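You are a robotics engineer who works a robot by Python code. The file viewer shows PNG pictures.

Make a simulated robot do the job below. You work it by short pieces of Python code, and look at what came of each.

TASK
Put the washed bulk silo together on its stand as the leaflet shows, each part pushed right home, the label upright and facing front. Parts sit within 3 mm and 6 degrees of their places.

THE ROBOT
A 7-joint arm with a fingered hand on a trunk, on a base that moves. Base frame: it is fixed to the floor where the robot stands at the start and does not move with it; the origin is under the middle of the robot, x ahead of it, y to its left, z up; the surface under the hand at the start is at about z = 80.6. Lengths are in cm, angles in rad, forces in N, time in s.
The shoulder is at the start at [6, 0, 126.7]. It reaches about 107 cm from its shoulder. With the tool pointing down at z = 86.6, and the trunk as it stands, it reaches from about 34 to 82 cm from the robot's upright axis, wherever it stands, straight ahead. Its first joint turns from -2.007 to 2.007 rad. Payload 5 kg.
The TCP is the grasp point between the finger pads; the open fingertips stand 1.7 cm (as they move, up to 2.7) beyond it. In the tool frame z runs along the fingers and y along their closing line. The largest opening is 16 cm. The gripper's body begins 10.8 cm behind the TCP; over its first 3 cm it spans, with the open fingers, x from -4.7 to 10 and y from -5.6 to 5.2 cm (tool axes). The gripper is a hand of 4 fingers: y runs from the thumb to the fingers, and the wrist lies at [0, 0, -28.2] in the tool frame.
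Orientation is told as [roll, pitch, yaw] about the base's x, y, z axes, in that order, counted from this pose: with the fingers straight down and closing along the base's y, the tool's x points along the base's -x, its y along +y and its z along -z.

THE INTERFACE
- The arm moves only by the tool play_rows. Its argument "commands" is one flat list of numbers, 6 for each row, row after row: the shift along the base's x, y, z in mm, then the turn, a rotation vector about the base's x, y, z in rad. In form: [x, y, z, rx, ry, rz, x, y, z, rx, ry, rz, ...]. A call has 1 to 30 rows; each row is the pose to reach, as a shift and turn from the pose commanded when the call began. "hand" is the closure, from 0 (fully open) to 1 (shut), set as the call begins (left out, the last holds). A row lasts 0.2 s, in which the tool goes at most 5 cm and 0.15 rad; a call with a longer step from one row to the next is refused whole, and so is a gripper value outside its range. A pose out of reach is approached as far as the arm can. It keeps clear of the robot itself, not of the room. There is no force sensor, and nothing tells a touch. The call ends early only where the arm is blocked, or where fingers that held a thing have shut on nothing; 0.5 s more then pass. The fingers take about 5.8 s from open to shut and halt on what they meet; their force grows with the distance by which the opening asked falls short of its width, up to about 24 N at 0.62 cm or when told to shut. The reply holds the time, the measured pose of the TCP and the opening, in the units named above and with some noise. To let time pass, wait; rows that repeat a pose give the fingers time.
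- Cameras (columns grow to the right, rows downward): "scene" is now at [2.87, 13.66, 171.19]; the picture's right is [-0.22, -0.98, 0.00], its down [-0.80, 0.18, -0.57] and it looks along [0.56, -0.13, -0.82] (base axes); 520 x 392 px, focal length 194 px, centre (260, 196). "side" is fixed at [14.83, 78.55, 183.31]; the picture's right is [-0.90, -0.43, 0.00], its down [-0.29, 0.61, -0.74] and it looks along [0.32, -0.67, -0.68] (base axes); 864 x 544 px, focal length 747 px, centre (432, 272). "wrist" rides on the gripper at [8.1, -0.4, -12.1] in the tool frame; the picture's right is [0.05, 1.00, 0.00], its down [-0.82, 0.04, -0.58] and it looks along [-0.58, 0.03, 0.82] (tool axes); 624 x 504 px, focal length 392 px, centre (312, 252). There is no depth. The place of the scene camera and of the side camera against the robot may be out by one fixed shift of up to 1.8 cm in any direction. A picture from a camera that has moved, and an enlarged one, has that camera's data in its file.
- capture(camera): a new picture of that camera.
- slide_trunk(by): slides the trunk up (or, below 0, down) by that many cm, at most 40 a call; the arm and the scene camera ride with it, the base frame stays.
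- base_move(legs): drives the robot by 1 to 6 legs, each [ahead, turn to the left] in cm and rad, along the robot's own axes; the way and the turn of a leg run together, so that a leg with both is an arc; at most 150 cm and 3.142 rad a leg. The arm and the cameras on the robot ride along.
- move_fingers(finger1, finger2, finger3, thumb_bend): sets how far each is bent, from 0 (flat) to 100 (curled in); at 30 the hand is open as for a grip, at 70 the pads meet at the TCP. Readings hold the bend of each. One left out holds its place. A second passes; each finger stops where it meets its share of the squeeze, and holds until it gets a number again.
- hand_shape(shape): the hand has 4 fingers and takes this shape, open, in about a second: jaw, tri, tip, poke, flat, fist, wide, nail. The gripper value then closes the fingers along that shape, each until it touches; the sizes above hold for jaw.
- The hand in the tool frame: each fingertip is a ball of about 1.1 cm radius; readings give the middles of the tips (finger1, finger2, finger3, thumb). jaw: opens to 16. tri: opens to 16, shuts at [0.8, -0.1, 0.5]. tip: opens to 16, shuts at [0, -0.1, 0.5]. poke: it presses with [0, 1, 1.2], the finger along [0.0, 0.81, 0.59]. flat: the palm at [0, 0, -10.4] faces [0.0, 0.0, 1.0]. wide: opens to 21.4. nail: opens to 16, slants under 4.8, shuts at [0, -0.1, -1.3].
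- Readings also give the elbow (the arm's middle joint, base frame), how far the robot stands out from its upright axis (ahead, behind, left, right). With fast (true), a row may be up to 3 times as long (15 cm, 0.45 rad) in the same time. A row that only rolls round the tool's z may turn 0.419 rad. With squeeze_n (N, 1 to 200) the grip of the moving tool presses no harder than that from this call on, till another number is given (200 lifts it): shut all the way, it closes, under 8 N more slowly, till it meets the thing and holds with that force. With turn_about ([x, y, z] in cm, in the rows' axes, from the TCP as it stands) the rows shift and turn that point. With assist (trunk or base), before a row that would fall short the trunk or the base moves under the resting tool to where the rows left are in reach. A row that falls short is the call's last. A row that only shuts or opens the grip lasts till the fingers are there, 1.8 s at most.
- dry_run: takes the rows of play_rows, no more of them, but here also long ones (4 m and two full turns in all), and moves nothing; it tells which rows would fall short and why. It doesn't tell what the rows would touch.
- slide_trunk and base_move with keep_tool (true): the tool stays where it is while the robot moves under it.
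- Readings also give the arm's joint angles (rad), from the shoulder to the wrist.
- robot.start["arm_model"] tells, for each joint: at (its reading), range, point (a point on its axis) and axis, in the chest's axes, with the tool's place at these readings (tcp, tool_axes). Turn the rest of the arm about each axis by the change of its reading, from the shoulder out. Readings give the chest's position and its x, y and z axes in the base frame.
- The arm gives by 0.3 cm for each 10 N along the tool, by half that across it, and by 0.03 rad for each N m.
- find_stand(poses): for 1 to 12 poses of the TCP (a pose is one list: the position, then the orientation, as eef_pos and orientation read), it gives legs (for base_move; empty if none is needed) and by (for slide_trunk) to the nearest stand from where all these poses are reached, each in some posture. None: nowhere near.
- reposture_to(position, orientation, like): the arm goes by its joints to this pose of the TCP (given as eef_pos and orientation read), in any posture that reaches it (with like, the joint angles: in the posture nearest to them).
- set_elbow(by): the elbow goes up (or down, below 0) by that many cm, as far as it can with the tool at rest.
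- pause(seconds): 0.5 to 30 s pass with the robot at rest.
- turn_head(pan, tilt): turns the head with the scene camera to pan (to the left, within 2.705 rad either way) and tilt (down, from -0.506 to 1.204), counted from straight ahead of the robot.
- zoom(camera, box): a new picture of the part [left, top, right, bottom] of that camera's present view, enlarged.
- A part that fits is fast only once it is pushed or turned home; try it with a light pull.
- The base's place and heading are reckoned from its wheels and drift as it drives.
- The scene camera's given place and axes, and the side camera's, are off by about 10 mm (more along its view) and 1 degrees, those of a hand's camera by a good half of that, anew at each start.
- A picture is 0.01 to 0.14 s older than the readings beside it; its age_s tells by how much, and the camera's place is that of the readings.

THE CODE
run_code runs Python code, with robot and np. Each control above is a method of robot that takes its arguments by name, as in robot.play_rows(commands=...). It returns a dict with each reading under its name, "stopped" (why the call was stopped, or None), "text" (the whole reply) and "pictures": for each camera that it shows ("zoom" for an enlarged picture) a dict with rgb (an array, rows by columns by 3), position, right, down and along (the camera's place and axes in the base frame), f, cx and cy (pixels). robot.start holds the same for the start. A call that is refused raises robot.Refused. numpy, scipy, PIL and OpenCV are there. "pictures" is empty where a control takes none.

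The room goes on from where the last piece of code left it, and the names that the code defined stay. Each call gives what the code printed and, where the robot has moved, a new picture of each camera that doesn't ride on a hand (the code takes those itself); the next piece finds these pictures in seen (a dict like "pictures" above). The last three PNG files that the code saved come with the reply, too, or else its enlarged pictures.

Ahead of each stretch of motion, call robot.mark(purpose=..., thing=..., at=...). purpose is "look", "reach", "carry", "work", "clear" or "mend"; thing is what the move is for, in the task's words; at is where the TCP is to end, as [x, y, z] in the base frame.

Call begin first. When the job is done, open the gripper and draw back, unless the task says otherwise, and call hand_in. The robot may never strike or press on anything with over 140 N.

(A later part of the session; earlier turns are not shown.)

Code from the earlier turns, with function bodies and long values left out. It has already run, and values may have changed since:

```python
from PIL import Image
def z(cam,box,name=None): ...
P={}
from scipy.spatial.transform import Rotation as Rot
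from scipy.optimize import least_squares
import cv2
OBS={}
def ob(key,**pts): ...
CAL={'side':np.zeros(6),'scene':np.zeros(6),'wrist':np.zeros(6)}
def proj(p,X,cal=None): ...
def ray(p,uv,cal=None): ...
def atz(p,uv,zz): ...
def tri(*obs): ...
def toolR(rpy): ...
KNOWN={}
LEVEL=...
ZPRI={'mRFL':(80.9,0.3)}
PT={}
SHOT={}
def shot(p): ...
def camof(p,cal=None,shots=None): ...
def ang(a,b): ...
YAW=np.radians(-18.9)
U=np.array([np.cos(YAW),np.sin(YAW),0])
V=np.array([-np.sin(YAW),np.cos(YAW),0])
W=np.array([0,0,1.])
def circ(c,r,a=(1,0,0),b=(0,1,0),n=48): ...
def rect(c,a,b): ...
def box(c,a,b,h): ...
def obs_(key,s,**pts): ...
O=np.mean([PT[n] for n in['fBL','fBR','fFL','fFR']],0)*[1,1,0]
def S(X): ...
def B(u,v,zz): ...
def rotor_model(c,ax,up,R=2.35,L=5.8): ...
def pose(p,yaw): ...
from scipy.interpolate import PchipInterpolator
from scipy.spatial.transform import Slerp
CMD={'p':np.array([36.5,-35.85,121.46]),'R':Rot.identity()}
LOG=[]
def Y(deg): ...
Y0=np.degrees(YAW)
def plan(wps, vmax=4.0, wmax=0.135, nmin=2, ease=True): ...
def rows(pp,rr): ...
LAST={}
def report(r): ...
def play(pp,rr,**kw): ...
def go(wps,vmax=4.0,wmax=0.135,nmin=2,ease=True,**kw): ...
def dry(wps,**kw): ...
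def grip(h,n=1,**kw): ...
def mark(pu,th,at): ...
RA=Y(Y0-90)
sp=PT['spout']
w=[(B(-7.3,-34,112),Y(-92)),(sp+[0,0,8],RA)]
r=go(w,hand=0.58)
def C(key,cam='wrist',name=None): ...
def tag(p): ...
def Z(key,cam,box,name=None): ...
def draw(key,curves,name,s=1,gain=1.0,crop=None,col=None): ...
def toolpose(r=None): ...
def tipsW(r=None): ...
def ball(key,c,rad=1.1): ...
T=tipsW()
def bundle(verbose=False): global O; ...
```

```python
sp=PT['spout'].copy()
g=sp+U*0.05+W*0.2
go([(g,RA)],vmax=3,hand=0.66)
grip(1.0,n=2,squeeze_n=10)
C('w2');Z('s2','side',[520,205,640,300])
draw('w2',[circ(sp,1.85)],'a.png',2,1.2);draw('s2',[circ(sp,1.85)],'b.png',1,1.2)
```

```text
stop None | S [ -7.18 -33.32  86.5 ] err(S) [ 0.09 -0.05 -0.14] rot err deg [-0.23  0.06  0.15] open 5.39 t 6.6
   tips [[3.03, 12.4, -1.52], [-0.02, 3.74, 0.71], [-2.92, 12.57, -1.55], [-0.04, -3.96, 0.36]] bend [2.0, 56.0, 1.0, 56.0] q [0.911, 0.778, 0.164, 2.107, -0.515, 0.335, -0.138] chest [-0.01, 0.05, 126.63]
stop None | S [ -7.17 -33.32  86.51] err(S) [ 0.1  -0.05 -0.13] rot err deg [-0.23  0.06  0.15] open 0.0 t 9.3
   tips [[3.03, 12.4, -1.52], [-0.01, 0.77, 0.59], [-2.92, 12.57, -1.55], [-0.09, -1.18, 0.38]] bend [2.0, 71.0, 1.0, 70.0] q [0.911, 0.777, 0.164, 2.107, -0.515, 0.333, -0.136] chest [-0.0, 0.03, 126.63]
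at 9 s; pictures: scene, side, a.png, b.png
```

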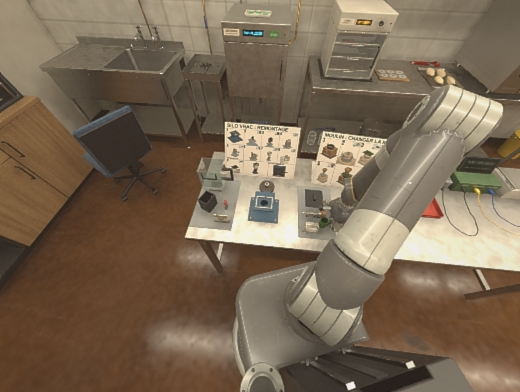

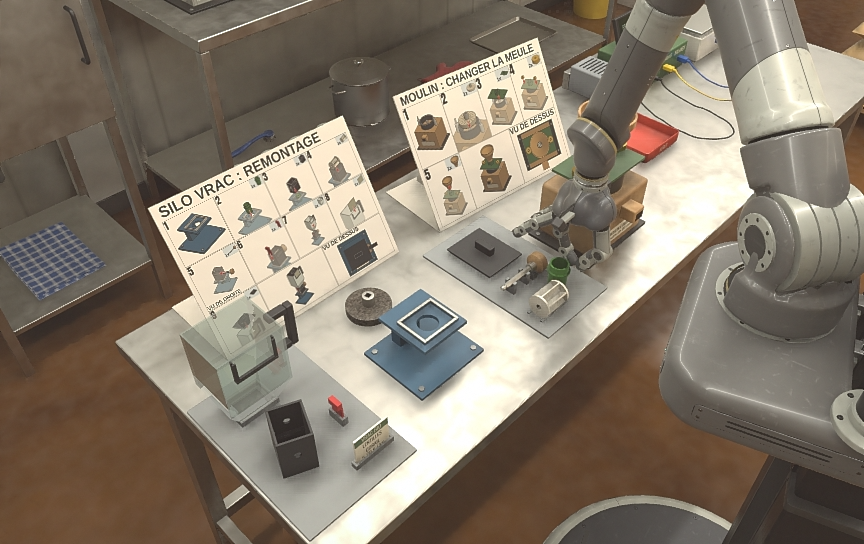

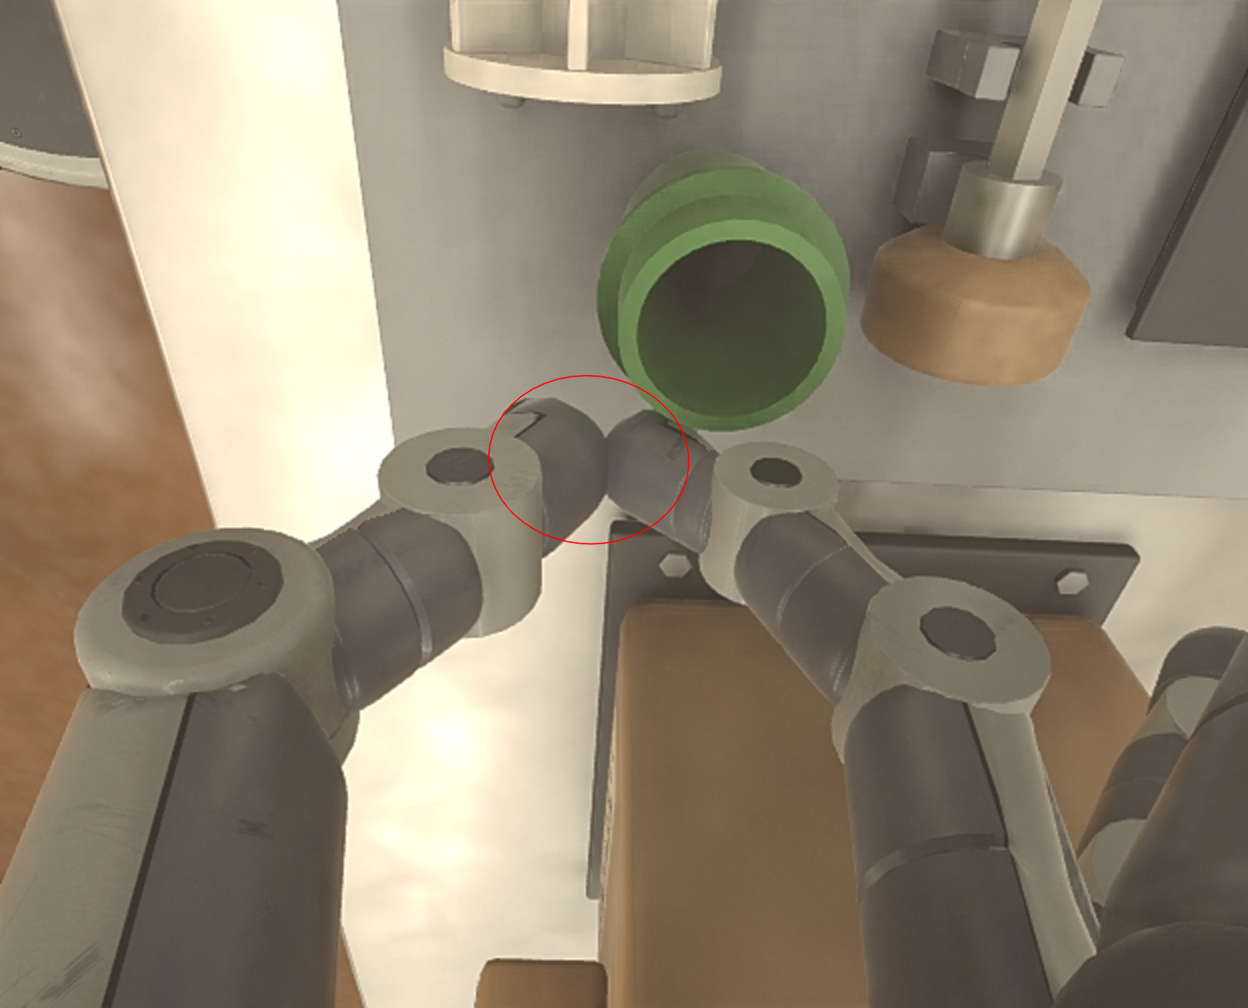

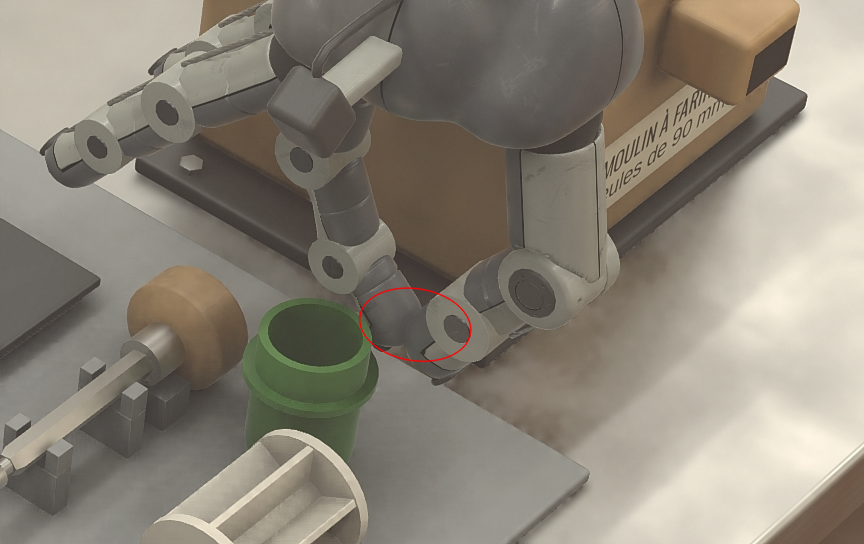

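```python
obs_('w2',2,mbB=(1073,582),mbF=(675,567),lFR=(1129,338),suRF=(997,72),suRB=(1103,80))
bundle()
def fit_circle(obs,c0,r0,fixr=False):
    # obs: list of (key,[uv...]) on a horizontal circle
    def res(x):
        return np.array([np.linalg.norm(atz(k,uv,x[2])[:2]-x[:2])-(r0 if fixr else x[3]) for k,l in obs for uv in l]+[1e-3*(x[3]-r0)])
    s=least_squares(res,np.r_[c0,r0]);return s.x,np.abs(s.fun).max()
x,e=fit_circle([('w2',np.array([(637,335),(826,320),(740,240),(720,416)])/2),('s2',[(267,335),(362,337),(312,304),(318,367)])],B(-5,-30.7,86.4),1.58)
print(x,S(x[:3]),e)
sp=x[:3].copy()
cs=[circ(sp,1.58),circ(sp,1.88),circ(sp-[0,0,1.3],2.27),circ([sp[0],sp[1],80.6],1.55)]
Z('w2a','wrist',[220,60,480,290]);T=tipsW()
draw('w2a',cs+[ball('w2a',T[1]),ball('w2a',T[3],1.3)],'a.png',2,1.3);draw('s2',cs+[ball('s2',T[1]),ball('s2',T[3],1.3),ball('s2',T[0])],'b.png',1.5,1.3)
```

```text
rms 0.6103105180734734 O [55.24 -1.32  0.  ] plate z 88.88390863827392 mat z 80.57148900467577 yaw -18.888541547138722 -18.806646711219386
side [-0.85  0.37  1.25] [-0.05 -0.2  -0.06]
scene [-0.18 -0.45  0.67] [ 0.36  0.65 -0.  ]
wrist [0.07 0.01 0.19] [-0.32  0.71 -0.07]
  w0 [0.02 0.   0.  ] [-0.02  0.06 -0.04]
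  w2 [0.05 0.01 0.  ] [0.   0.03 0.03]
  w4 [-0.07 -0.02  0.  ] [-0.01 -0.04  0.  ]
  res c_hand f3_0 [-0.78  2.64]
  res w1 f21 [ 0.13 -2.84]
[ 40.41 -28.48  86.37   1.57] [ -5.23 -30.5   86.37] 0.02297849708676769
at 9 s; pictures: a.png, b.png
```

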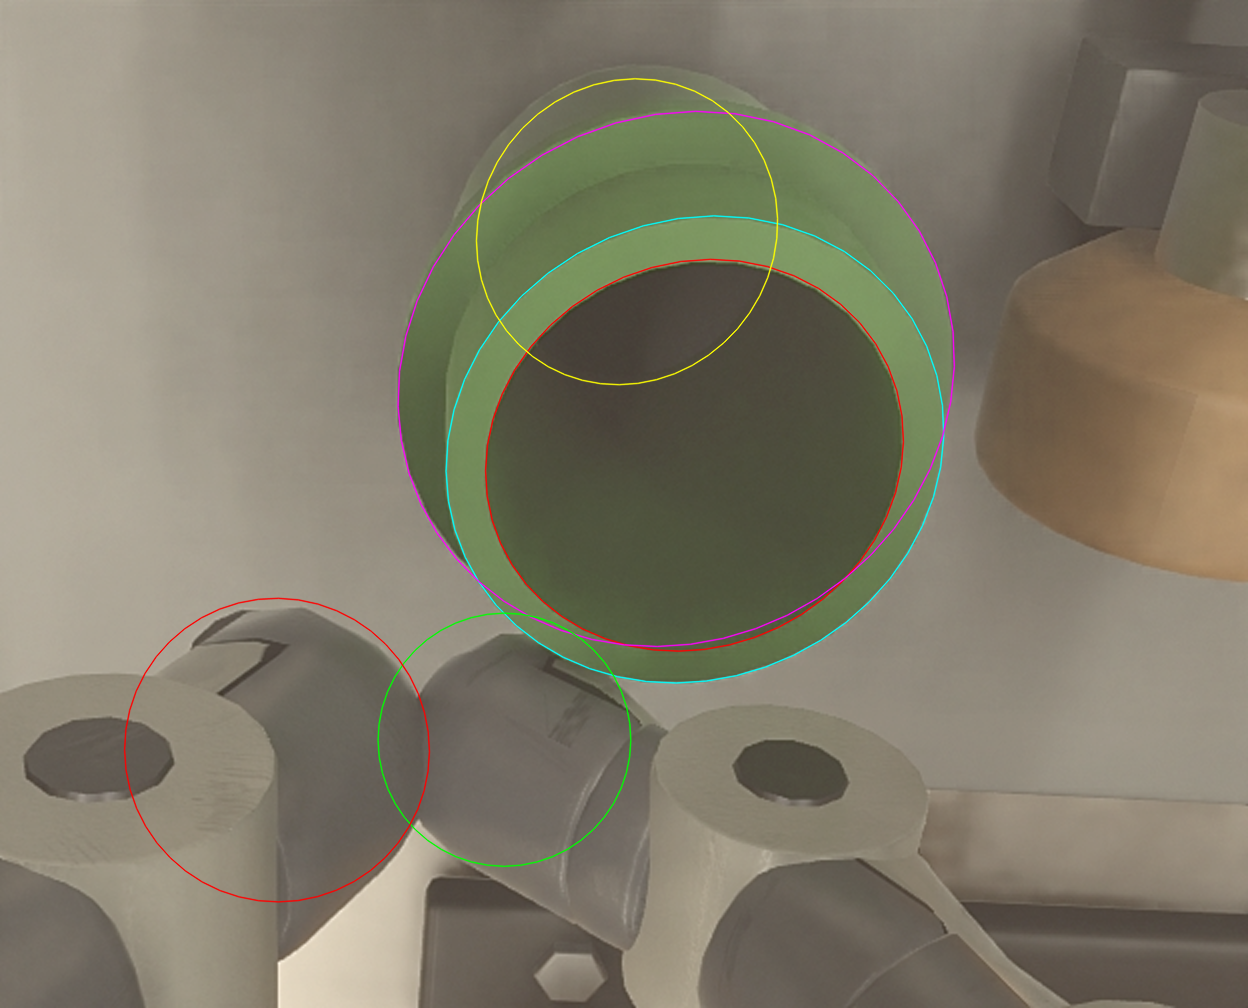

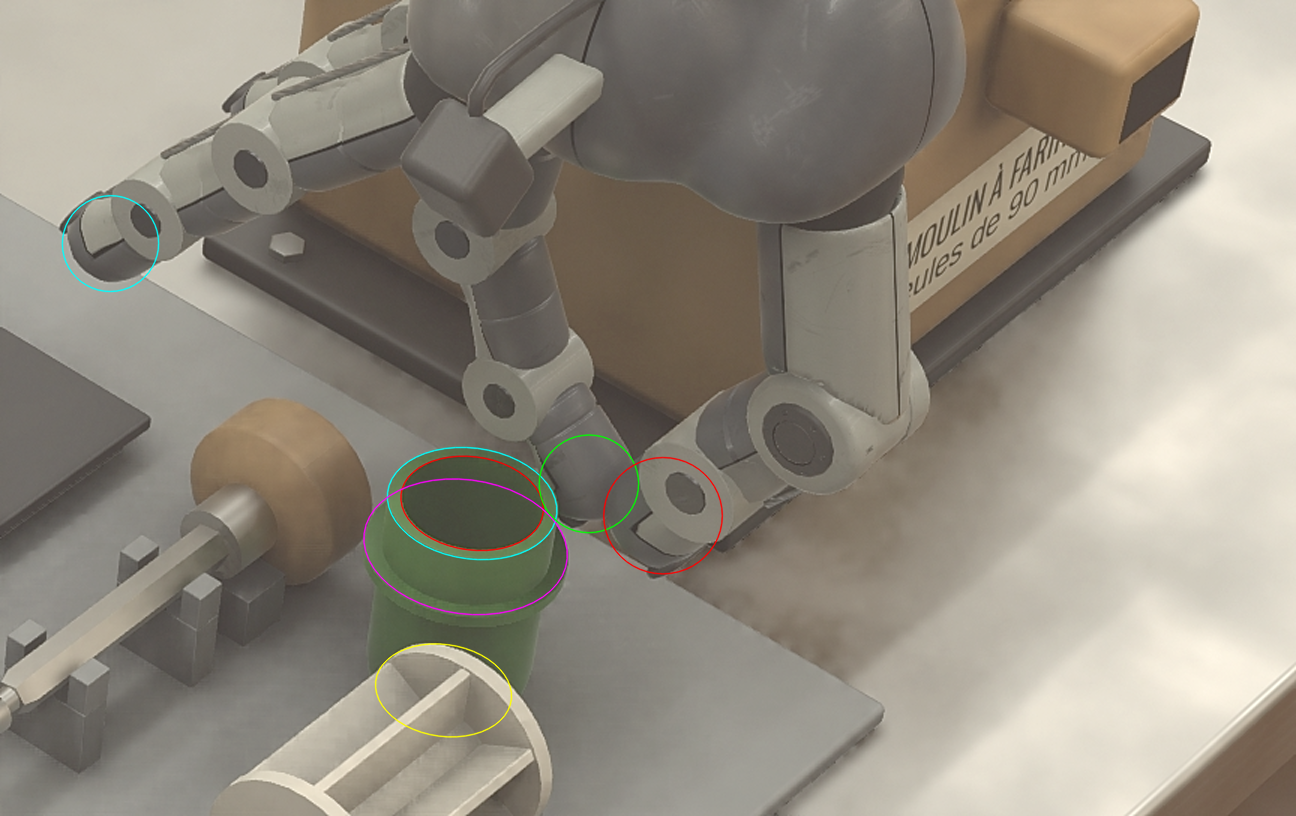

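```python
mark('mend','spout',sp+W*0.3)
BIAS=np.array([0.09,-0.05,-0.1])  # reading minus command, stand axes
def cmdfor(X): return np.asarray(X)-(BIAS[0]*U+BIAS[1]*V+BIAS[2]*W)
p=CMD['p']
go([(p-V*0.4+W*2.0,RA),(cmdfor(sp+U*0.1+W*2.8),RA)],vmax=2.5,hand=0.68)
r=robot.move_fingers(finger1=66,finger2=56.5,finger3=66,thumb_bend=56.5);report(r)
C('w3');T=tipsW();Z('s3','side',[520,205,640,300])
bl=lambda k,T:[ball(k,t,1.3 if i==3 else 1.1) for i,t in enumerate(T)]
draw('w3',cs[:3]+bl('w3',T),'a.png',2,1.3);draw('s3',cs[:3]+bl('s3',T),'b.png',1.2,1.3)
```

```text
stop None | S [ -5.21 -30.49  89.34] err(S) [ 0.   -0.04  0.07] rot err deg [-0.23  0.06  0.15] open 5.11 t 10.9
   tips [[3.01, 12.48, -1.53], [-0.01, 3.57, 0.58], [-3.02, 12.42, -1.46], [0.04, -3.77, 0.48]] bend [1.0, 57.0, 2.0, 57.0] q [0.86, 0.723, 0.194, 2.101, -0.496, 0.408, -0.12] chest [-0.01, 0.04, 126.63]
stop None | S [ -5.21 -30.49  89.33] err(S) [ 0.   -0.04  0.06] rot err deg [-0.23  0.06  0.15] open 13.28 t 12.2
   tips [[3.08, 10.43, 0.11], [0.02, 3.76, 0.59], [-3.04, 10.46, 0.05], [-0.01, -4.04, 0.49]] bend [18.0, 56.0, 18.0, 56.0] q [0.86, 0.723, 0.194, 2.101, -0.496, 0.408, -0.12] chest [-0.0, 0.03, 126.63]
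at 12 s; pictures: scene, side, a.png, b.png
```

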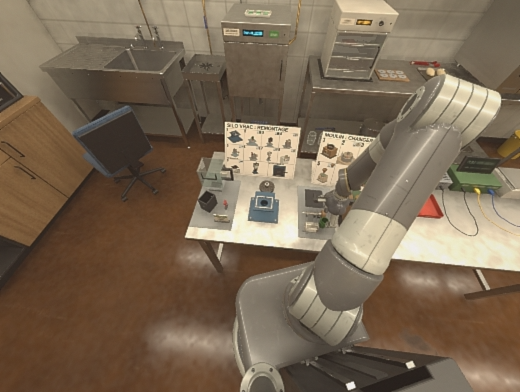

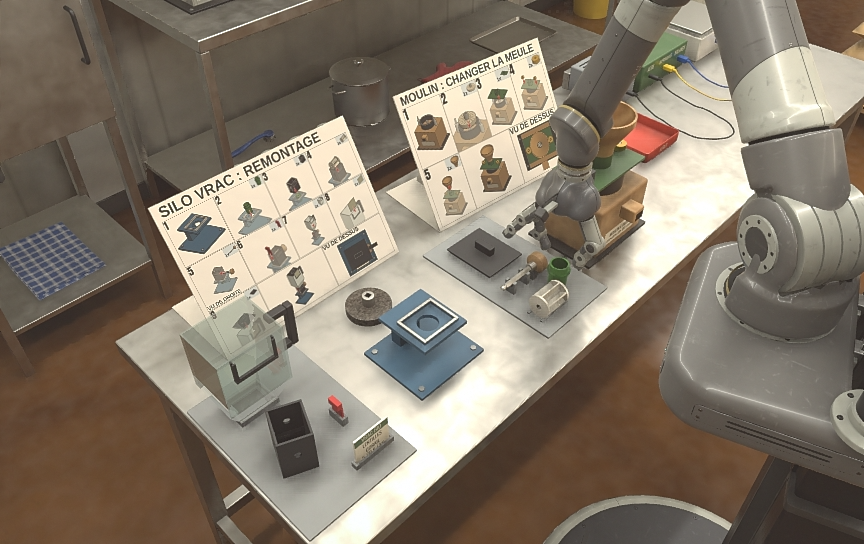

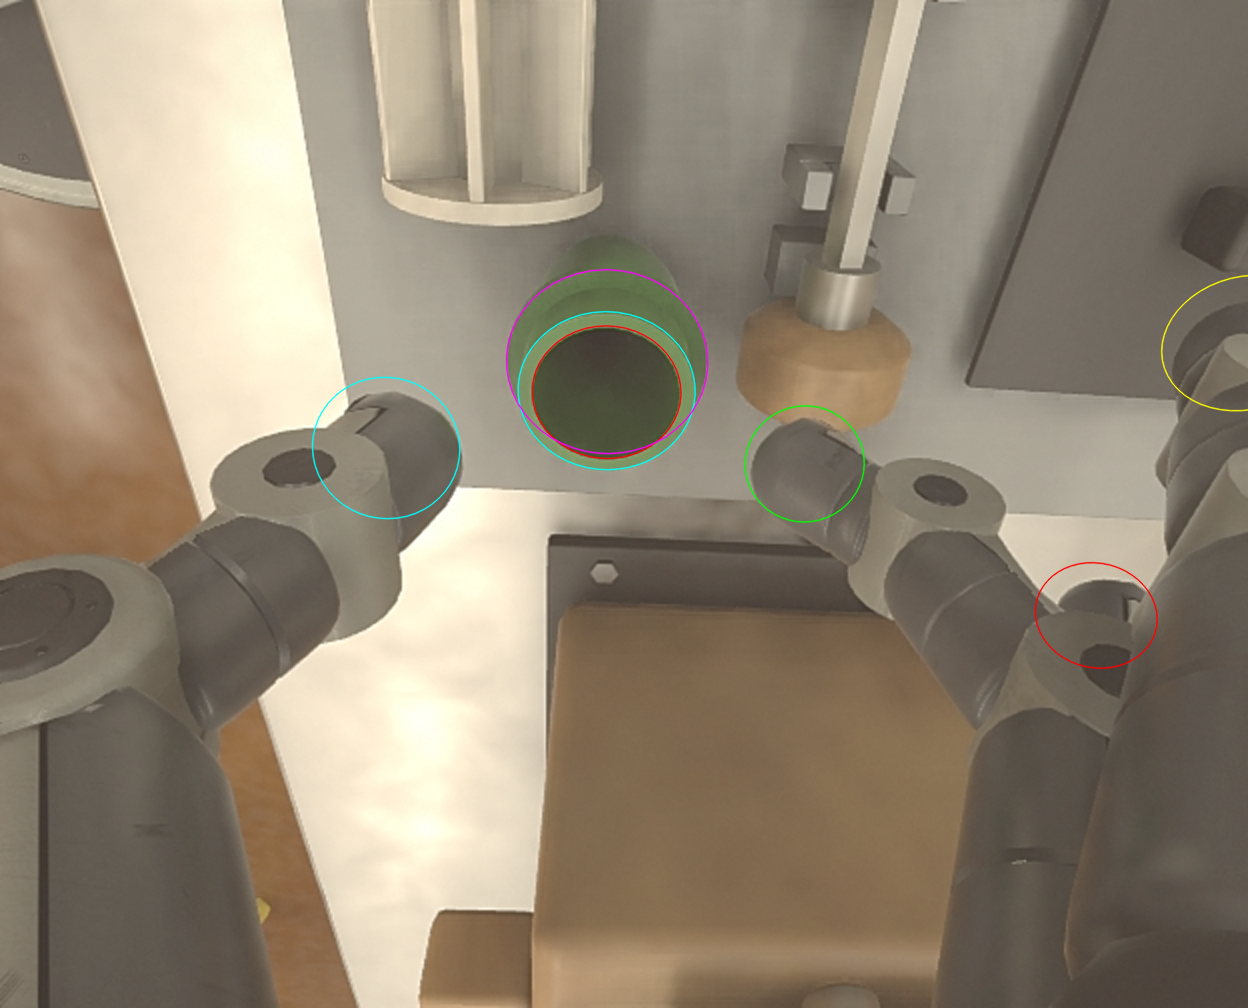

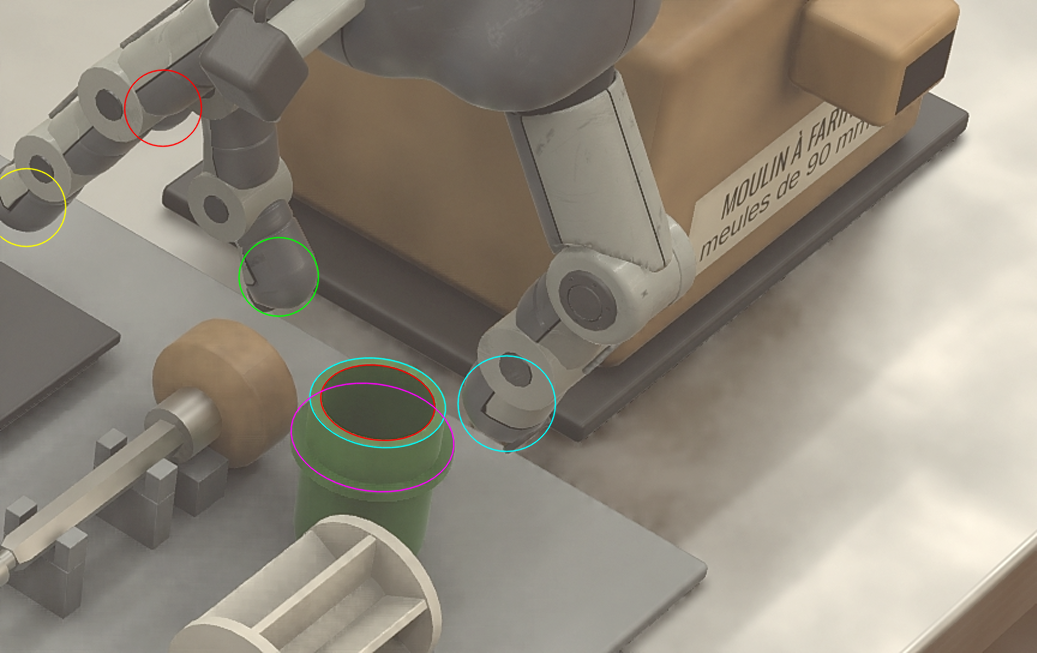

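```python
for i in range(4):
    r=robot.move_fingers(finger1=66,finger3=66);report(r)
    if min(r['bend'][0],r['bend'][2])>=64:break
print(r['text'])
C('w3');T=tipsW();Z('s3','side',[520,205,640,300])
draw('w3',cs[:3]+bl('w3',T),'a.png',2,1.3);draw('s3',cs[:3]+bl('s3',T),'b.png',1.2,1.3)
```

```text
stop None | S [ -5.21 -30.49  89.33] err(S) [ 0.   -0.04  0.06] rot err deg [-0.23  0.06  0.15] open 11.26 t 13.5
   tips [[3.01, 8.39, 1.0], [0.02, 3.76, 0.59], [-2.89, 8.16, 1.06], [-0.01, -4.04, 0.49]] bend [32.0, 56.0, 34.0, 56.0] q [0.86, 0.723, 0.194, 2.101, -0.496, 0.408, -0.12] chest [-0.0, 0.03, 126.63]
stop None | S [ -5.21 -30.49  89.33] err(S) [ 0.   -0.04  0.06] rot err deg [-0.23  0.06  0.15] open 9.36 t 14.8
   tips [[3.0, 6.25, 1.51], [0.02, 3.76, 0.59], [-2.96, 6.14, 1.46], [-0.01, -4.04, 0.49]] bend [42.0, 56.0, 44.0, 56.0] q [0.86, 0.723, 0.194, 2.101, -0.496, 0.408, -0.12] chest [-0.0, 0.03, 126.63]
stop None | S [ -5.21 -30.49  89.33] err(S) [ 0.   -0.04  0.06] rot err deg [-0.23  0.06  0.15] open 7.31 t 16.1
   tips [[2.99, 4.08, 1.57], [0.02, 3.76, 0.59], [-2.95, 3.72, 1.38], [-0.01, -4.04, 0.49]] bend [52.0, 56.0, 55.0, 56.0] q [0.86, 0.723, 0.194, 2.101, -0.496, 0.408, -0.12] chest [-0.0, 0.03, 126.63]
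stop None | S [ -5.21 -30.49  89.33] err(S) [ 0.   -0.04  0.06] rot err deg [-0.23  0.06  0.15] open 6.17 t 17.4
   tips [[3.04, 2.99, 1.21], [0.02, 3.76, 0.59], [-2.96, 2.5, 1.02], [-0.01, -4.04, 0.49]] bend [59.0, 56.0, 62.0, 56.0] q [0.86, 0.723, 0.194, 2.101, -0.496, 0.408, -0.12] chest [-0.0, 0.03, 126.63]
clock: 17.4
eef_pos: [40.43, -28.48, 89.33]
orientation: [-0.001, -0.004, -1.898]
opening: 6.17
shape: fingers
bend: [59.0, 56.0, 62.0, 56.0]
fingertips: [[3.04, 2.99, 1.21], [0.02, 3.76, 0.59], [-2.96, 2.5, 1.02], [-0.01, -4.04, 0.49]]
joint angles: [0.86, 0.723, 0.194, 2.101, -0.496, 0.408, -0.12]
elbow: [25.05, -21.13, 152.78]
trunk travel left (down, up): [-87.6, 11.4]
robot x, y, heading: [-0.02, -0.12, -0.003]
stands out: [48.6, 30.2, 34.5, 34.9]
chest position: [-0.0, 0.03, 126.63]
chest axes: [[1.0, 0.0, -0.0001], [0.0, 1.0, 0.0001], [0.0001, -0.0001, 1.0]]
head pan, tilt: [-0.222, 0.962]
at 17 s; pictures: scene, side, a.png, b.png
```

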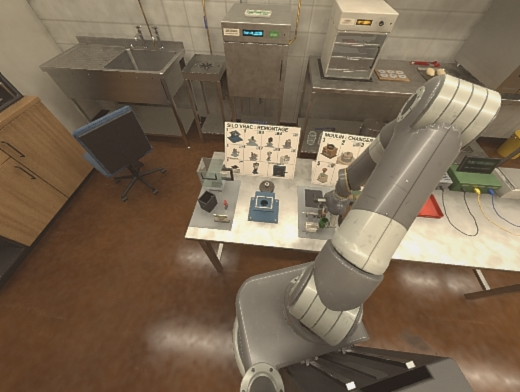

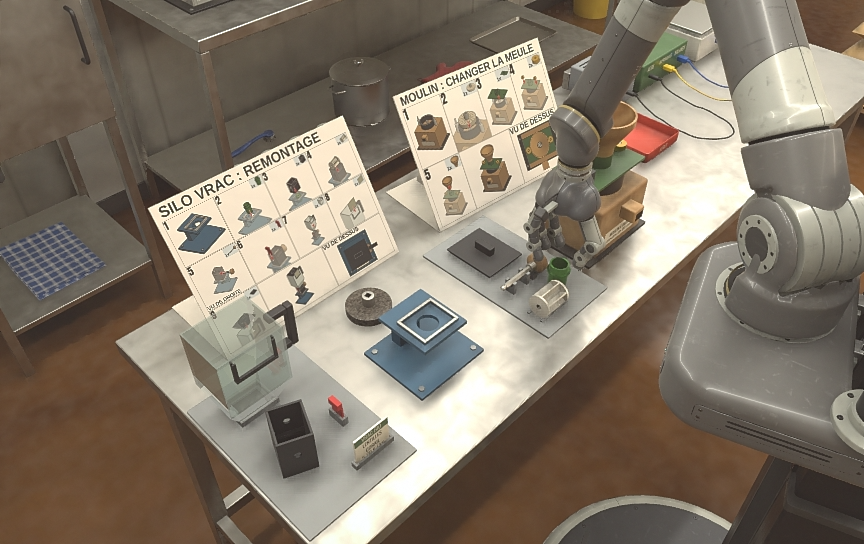

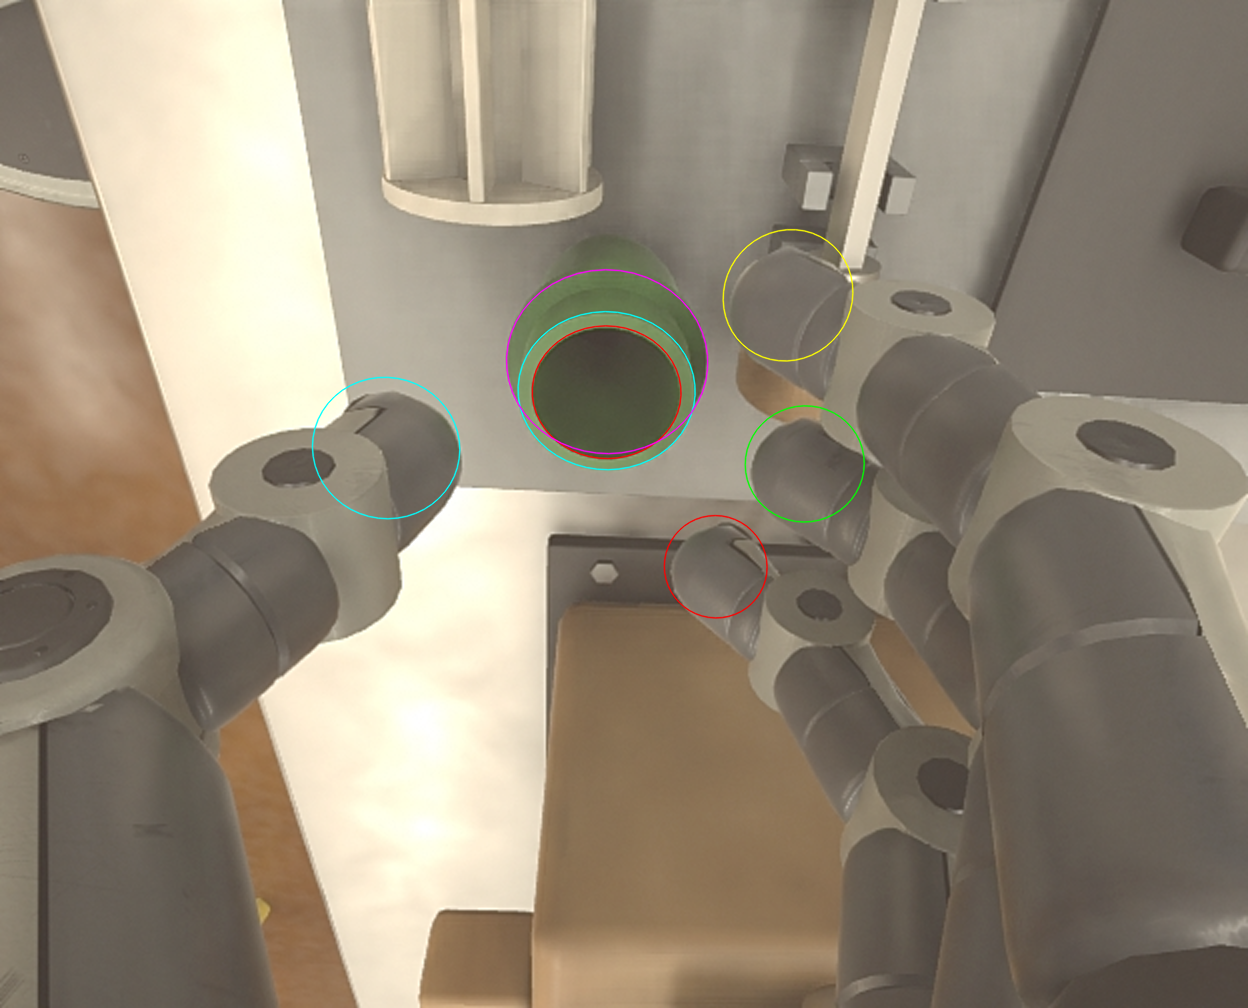

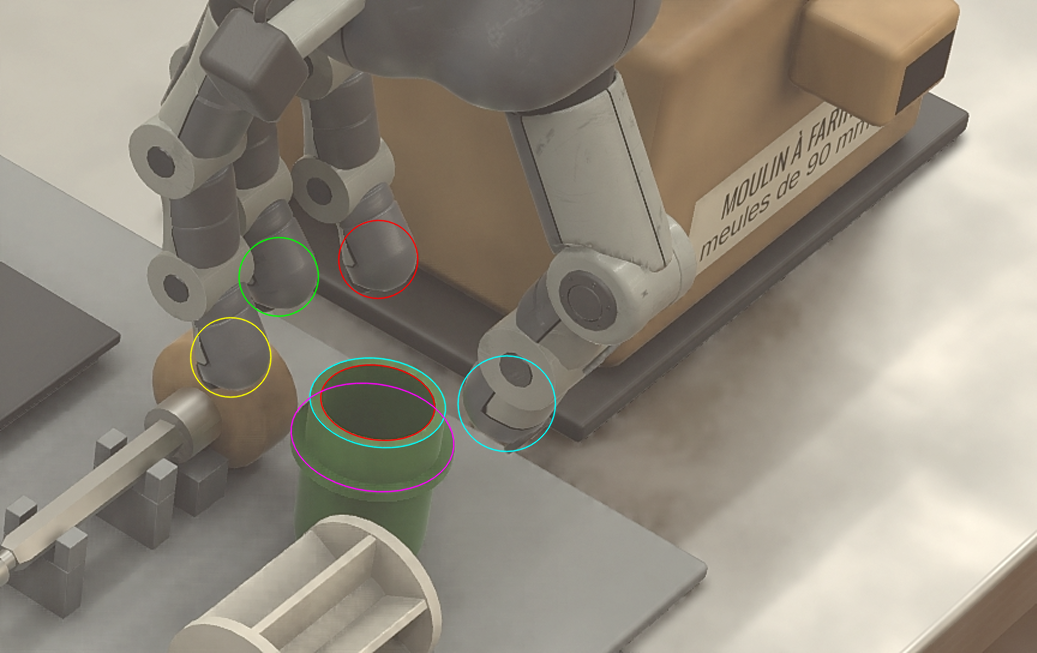

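```python
go([(CMD['p']+U*0.08-W*2.72,RA)],vmax=1.5)
r=robot.move_fingers(finger1=69,finger3=69,finger2=59,thumb_bend=59);report(r)
C('w3');T=tipsW();Z('s3','side',[520,205,640,300])
draw('w3',cs[:3]+bl('w3',T),'a.png',2,1.3);draw('s3',cs[:3]+bl('s3',T),'b.png',1.2,1.3)
```

```text
stop None | S [ -5.03 -30.58  86.6 ] err(S) [ 0.11 -0.13  0.05] rot err deg [-0.23  0.06  0.15] open 5.66 t 18.3
   tips [[2.96, 2.46, 1.05], [0.02, 3.76, 0.59], [-2.97, 2.0, 0.79], [-0.01, -4.04, 0.49]] bend [62.0, 56.0, 65.0, 56.0] q [0.833, 0.791, 0.162, 2.077, -0.496, 0.353, -0.091] chest [-0.01, 0.03, 126.64]
stop None | S [ -5.04 -30.56  86.62] err(S) [ 0.1  -0.11  0.07] rot err deg [-0.23  0.06  0.15] open 4.18 t 19.2
   tips [[3.03, 1.3, 0.58], [-0.02, 3.32, 0.62], [-3.0, 1.36, 0.66], [0.03, -3.52, 0.4]] bend [69.0, 59.0, 69.0, 59.0] q [0.833, 0.789, 0.162, 2.079, -0.496, 0.351, -0.089] chest [-0.0, 0.03, 126.63]
at 19 s; pictures: scene, side, a.png, b.png
```

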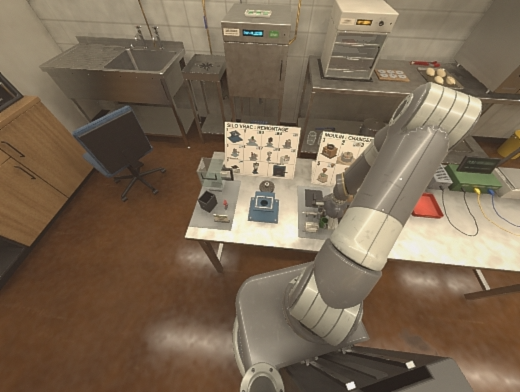

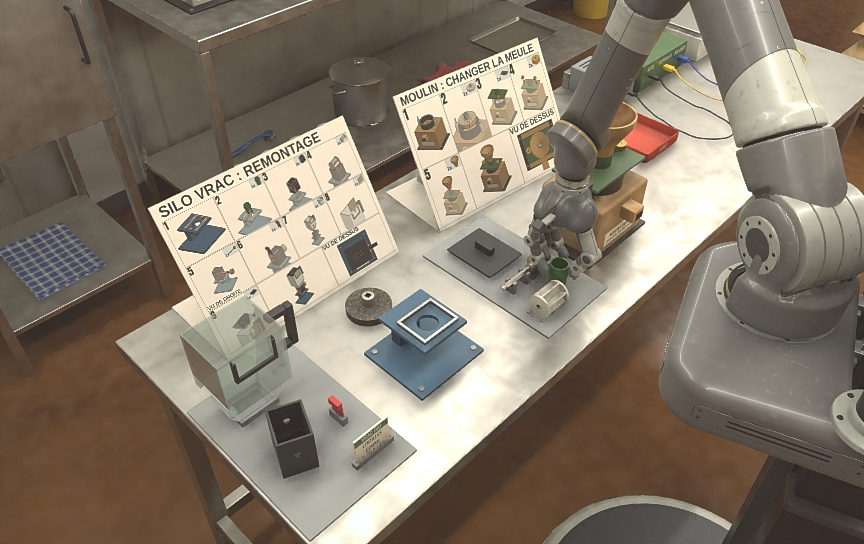

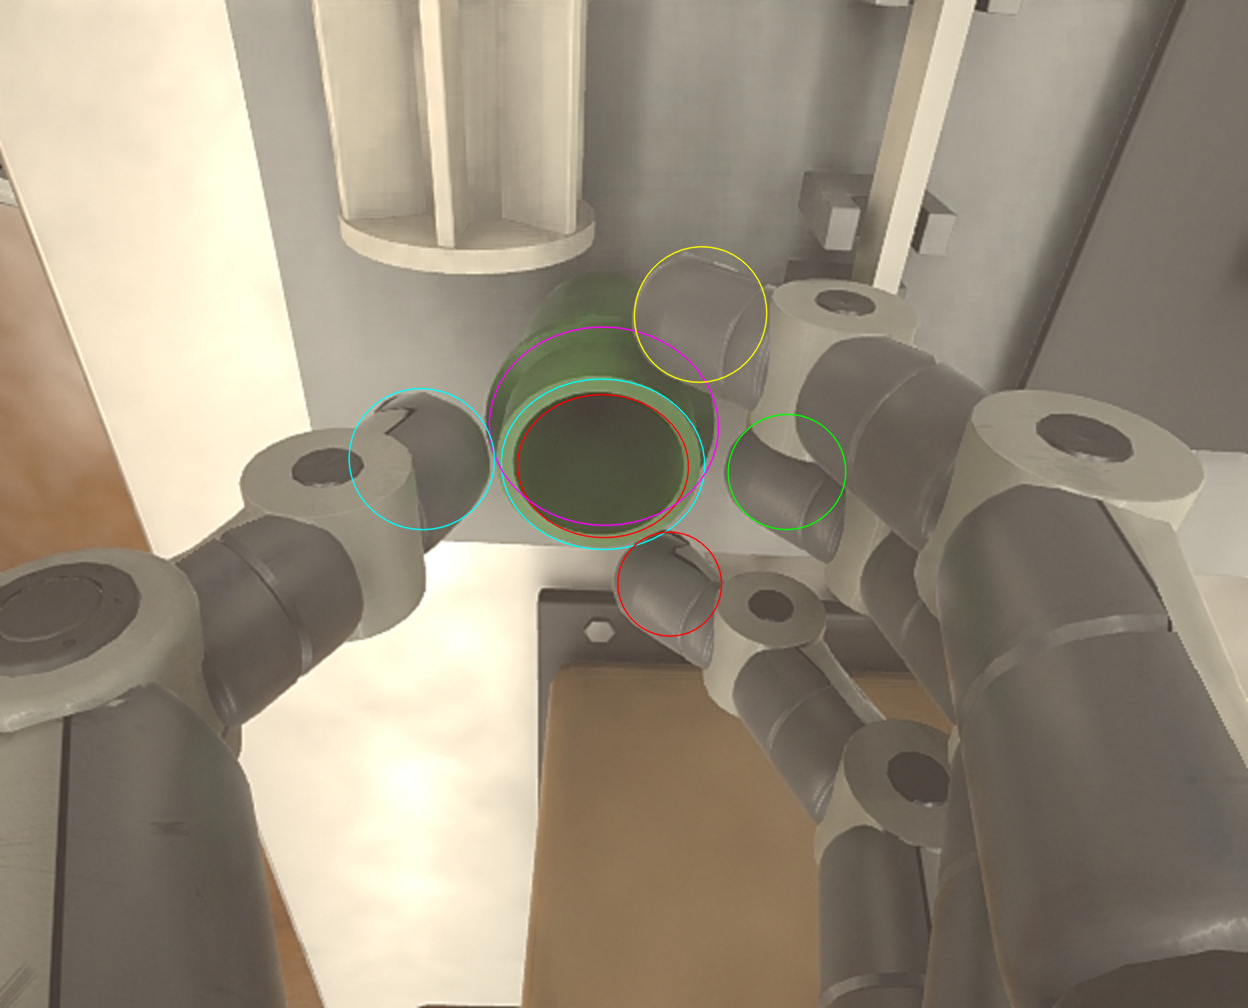

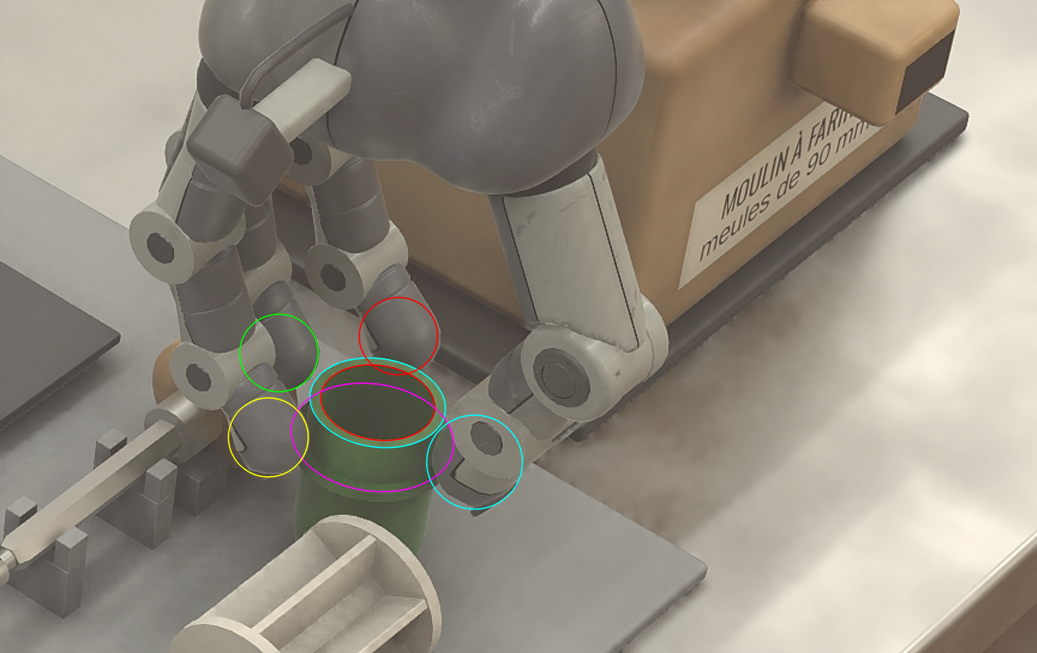

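```python
r=robot.move_fingers(finger1=72,finger3=72,finger2=63,thumb_bend=63);report(r)
C('w3');T=tipsW();Z('s3','side',[520,205,640,300])
draw('w3',cs[:3]+bl('w3',T),'a.png',3,1.3,crop=[140,100,480,350]);draw('s3',cs[:3]+bl('s3',T),'b.png',1.2,1.3)
```

```text
stop None | S [ -5.16 -30.49  86.59] err(S) [-0.02 -0.04  0.04] rot err deg [-0.23  0.06  0.15] open 2.84 t 20.5
   tips [[3.0, 0.45, 0.28], [0.0, 3.14, 0.79], [-3.04, 0.54, 0.38], [-0.06, -2.58, 0.47]] bend [73.0, 60.0, 72.0, 64.0] q [0.834, 0.787, 0.162, 2.08, -0.496, 0.353, -0.091] chest [-0.02, 0.04, 126.64]
at 20 s; pictures: scene, side, a.png, b.png
```

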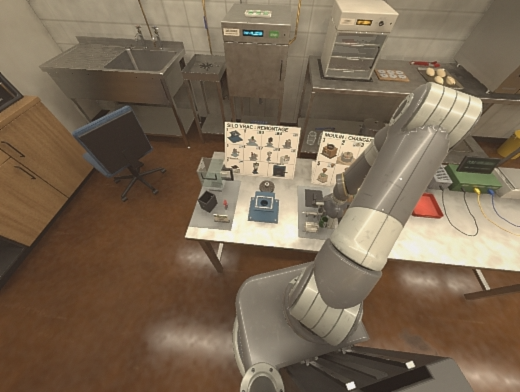

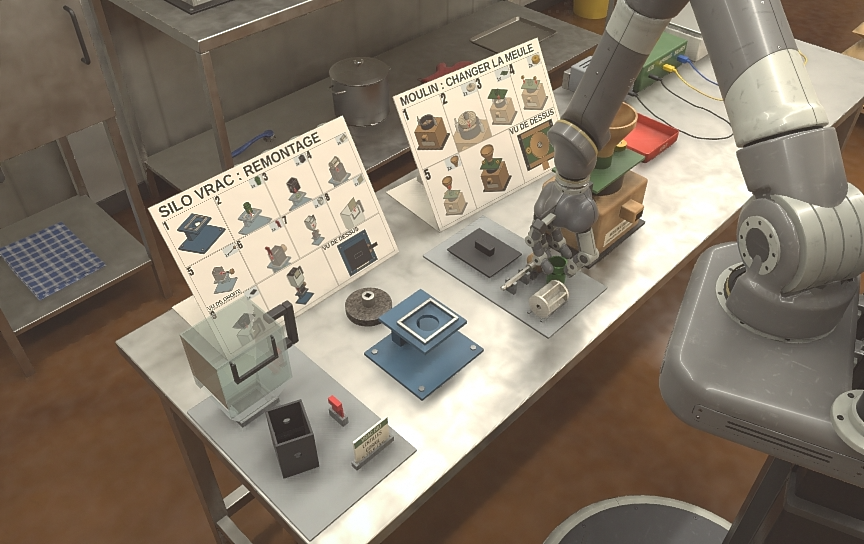

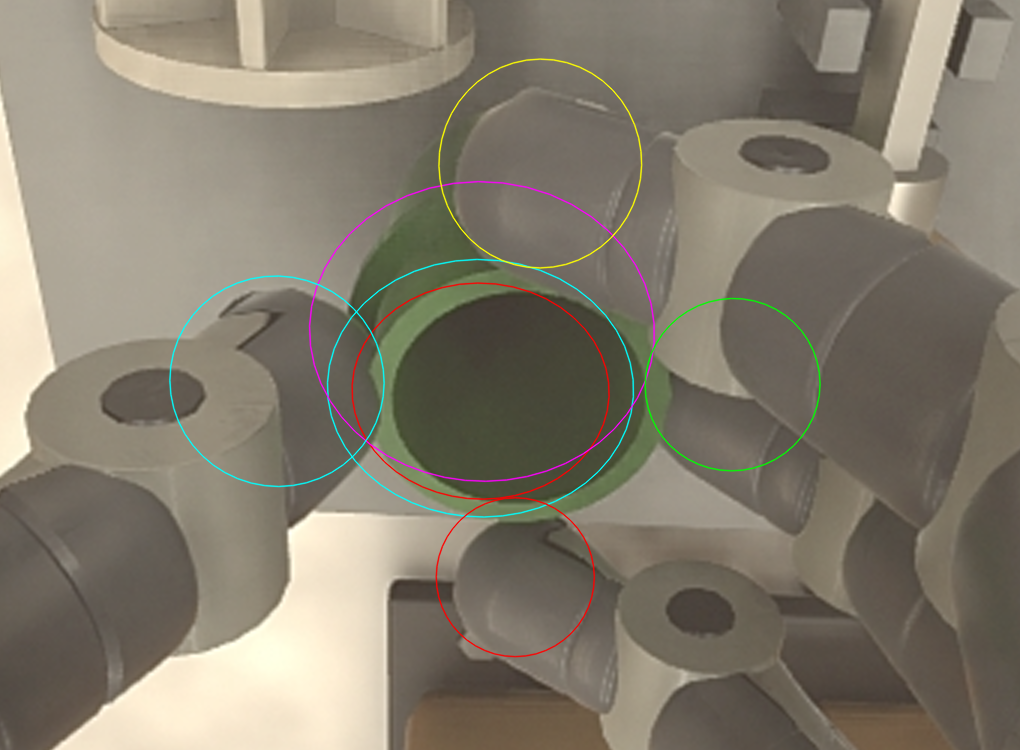

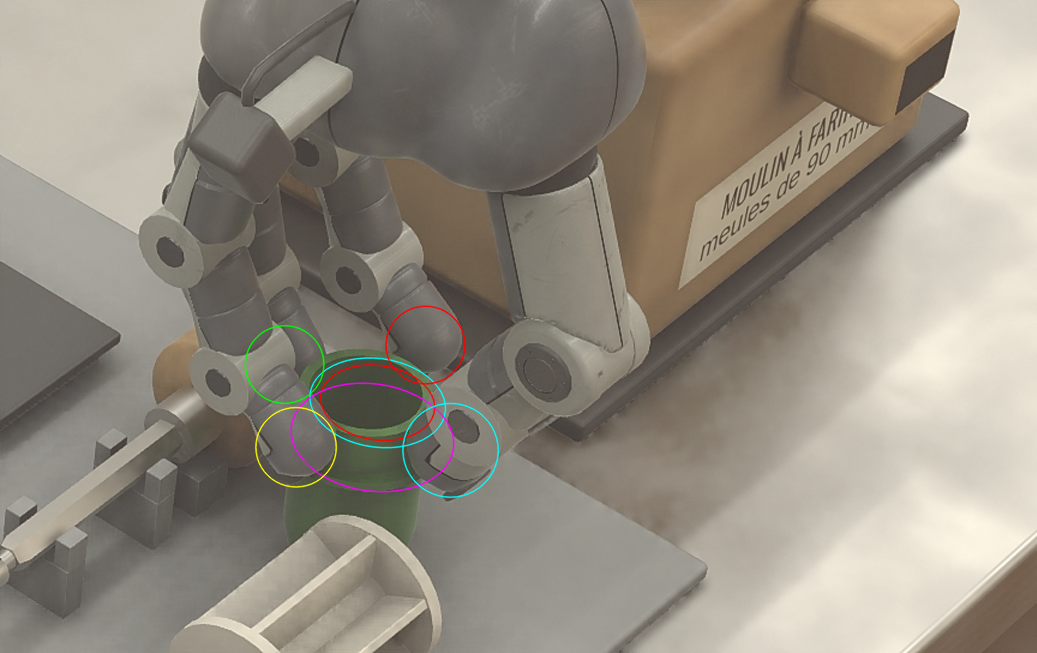

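```python
mark('carry','spout',B(-0.45,0,91.4))
go([(CMD['p']+W*5.5,RA)],vmax=2)
C('w3');T=tipsW();Z('s3','side',[520,195,640,290])
p,R=toolpose();sp2=p+R@np.array([0,0.42,0.22])
spm=lambda sp:[circ(sp,1.58),circ(sp,1.88),circ(sp-W*1.3,2.27),circ(sp-W*5.8,1.55)]
draw('w3',spm(sp2),'a.png',3,1.3,crop=[140,100,480,350]);draw('s3',spm(sp2),'b.png',1.2,1.3)
```

```text
stop None | S [ -5.17 -30.52  91.97] err(S) [-0.03 -0.07 -0.08] rot err deg [-0.34 -0.    0.15] open 2.93 t 21.8
   tips [[2.96, 0.6, 0.32], [0.0, 3.14, 0.79], [-3.04, 0.54, 0.38], [0.0, -2.51, 0.44]] bend [72.0, 59.0, 72.0, 64.0] q [0.883, 0.658, 0.222, 2.114, -0.48, 0.468, -0.166] chest [-0.01, 0.04, 126.63]
at 22 s; pictures: scene, side, a.png, b.png
```

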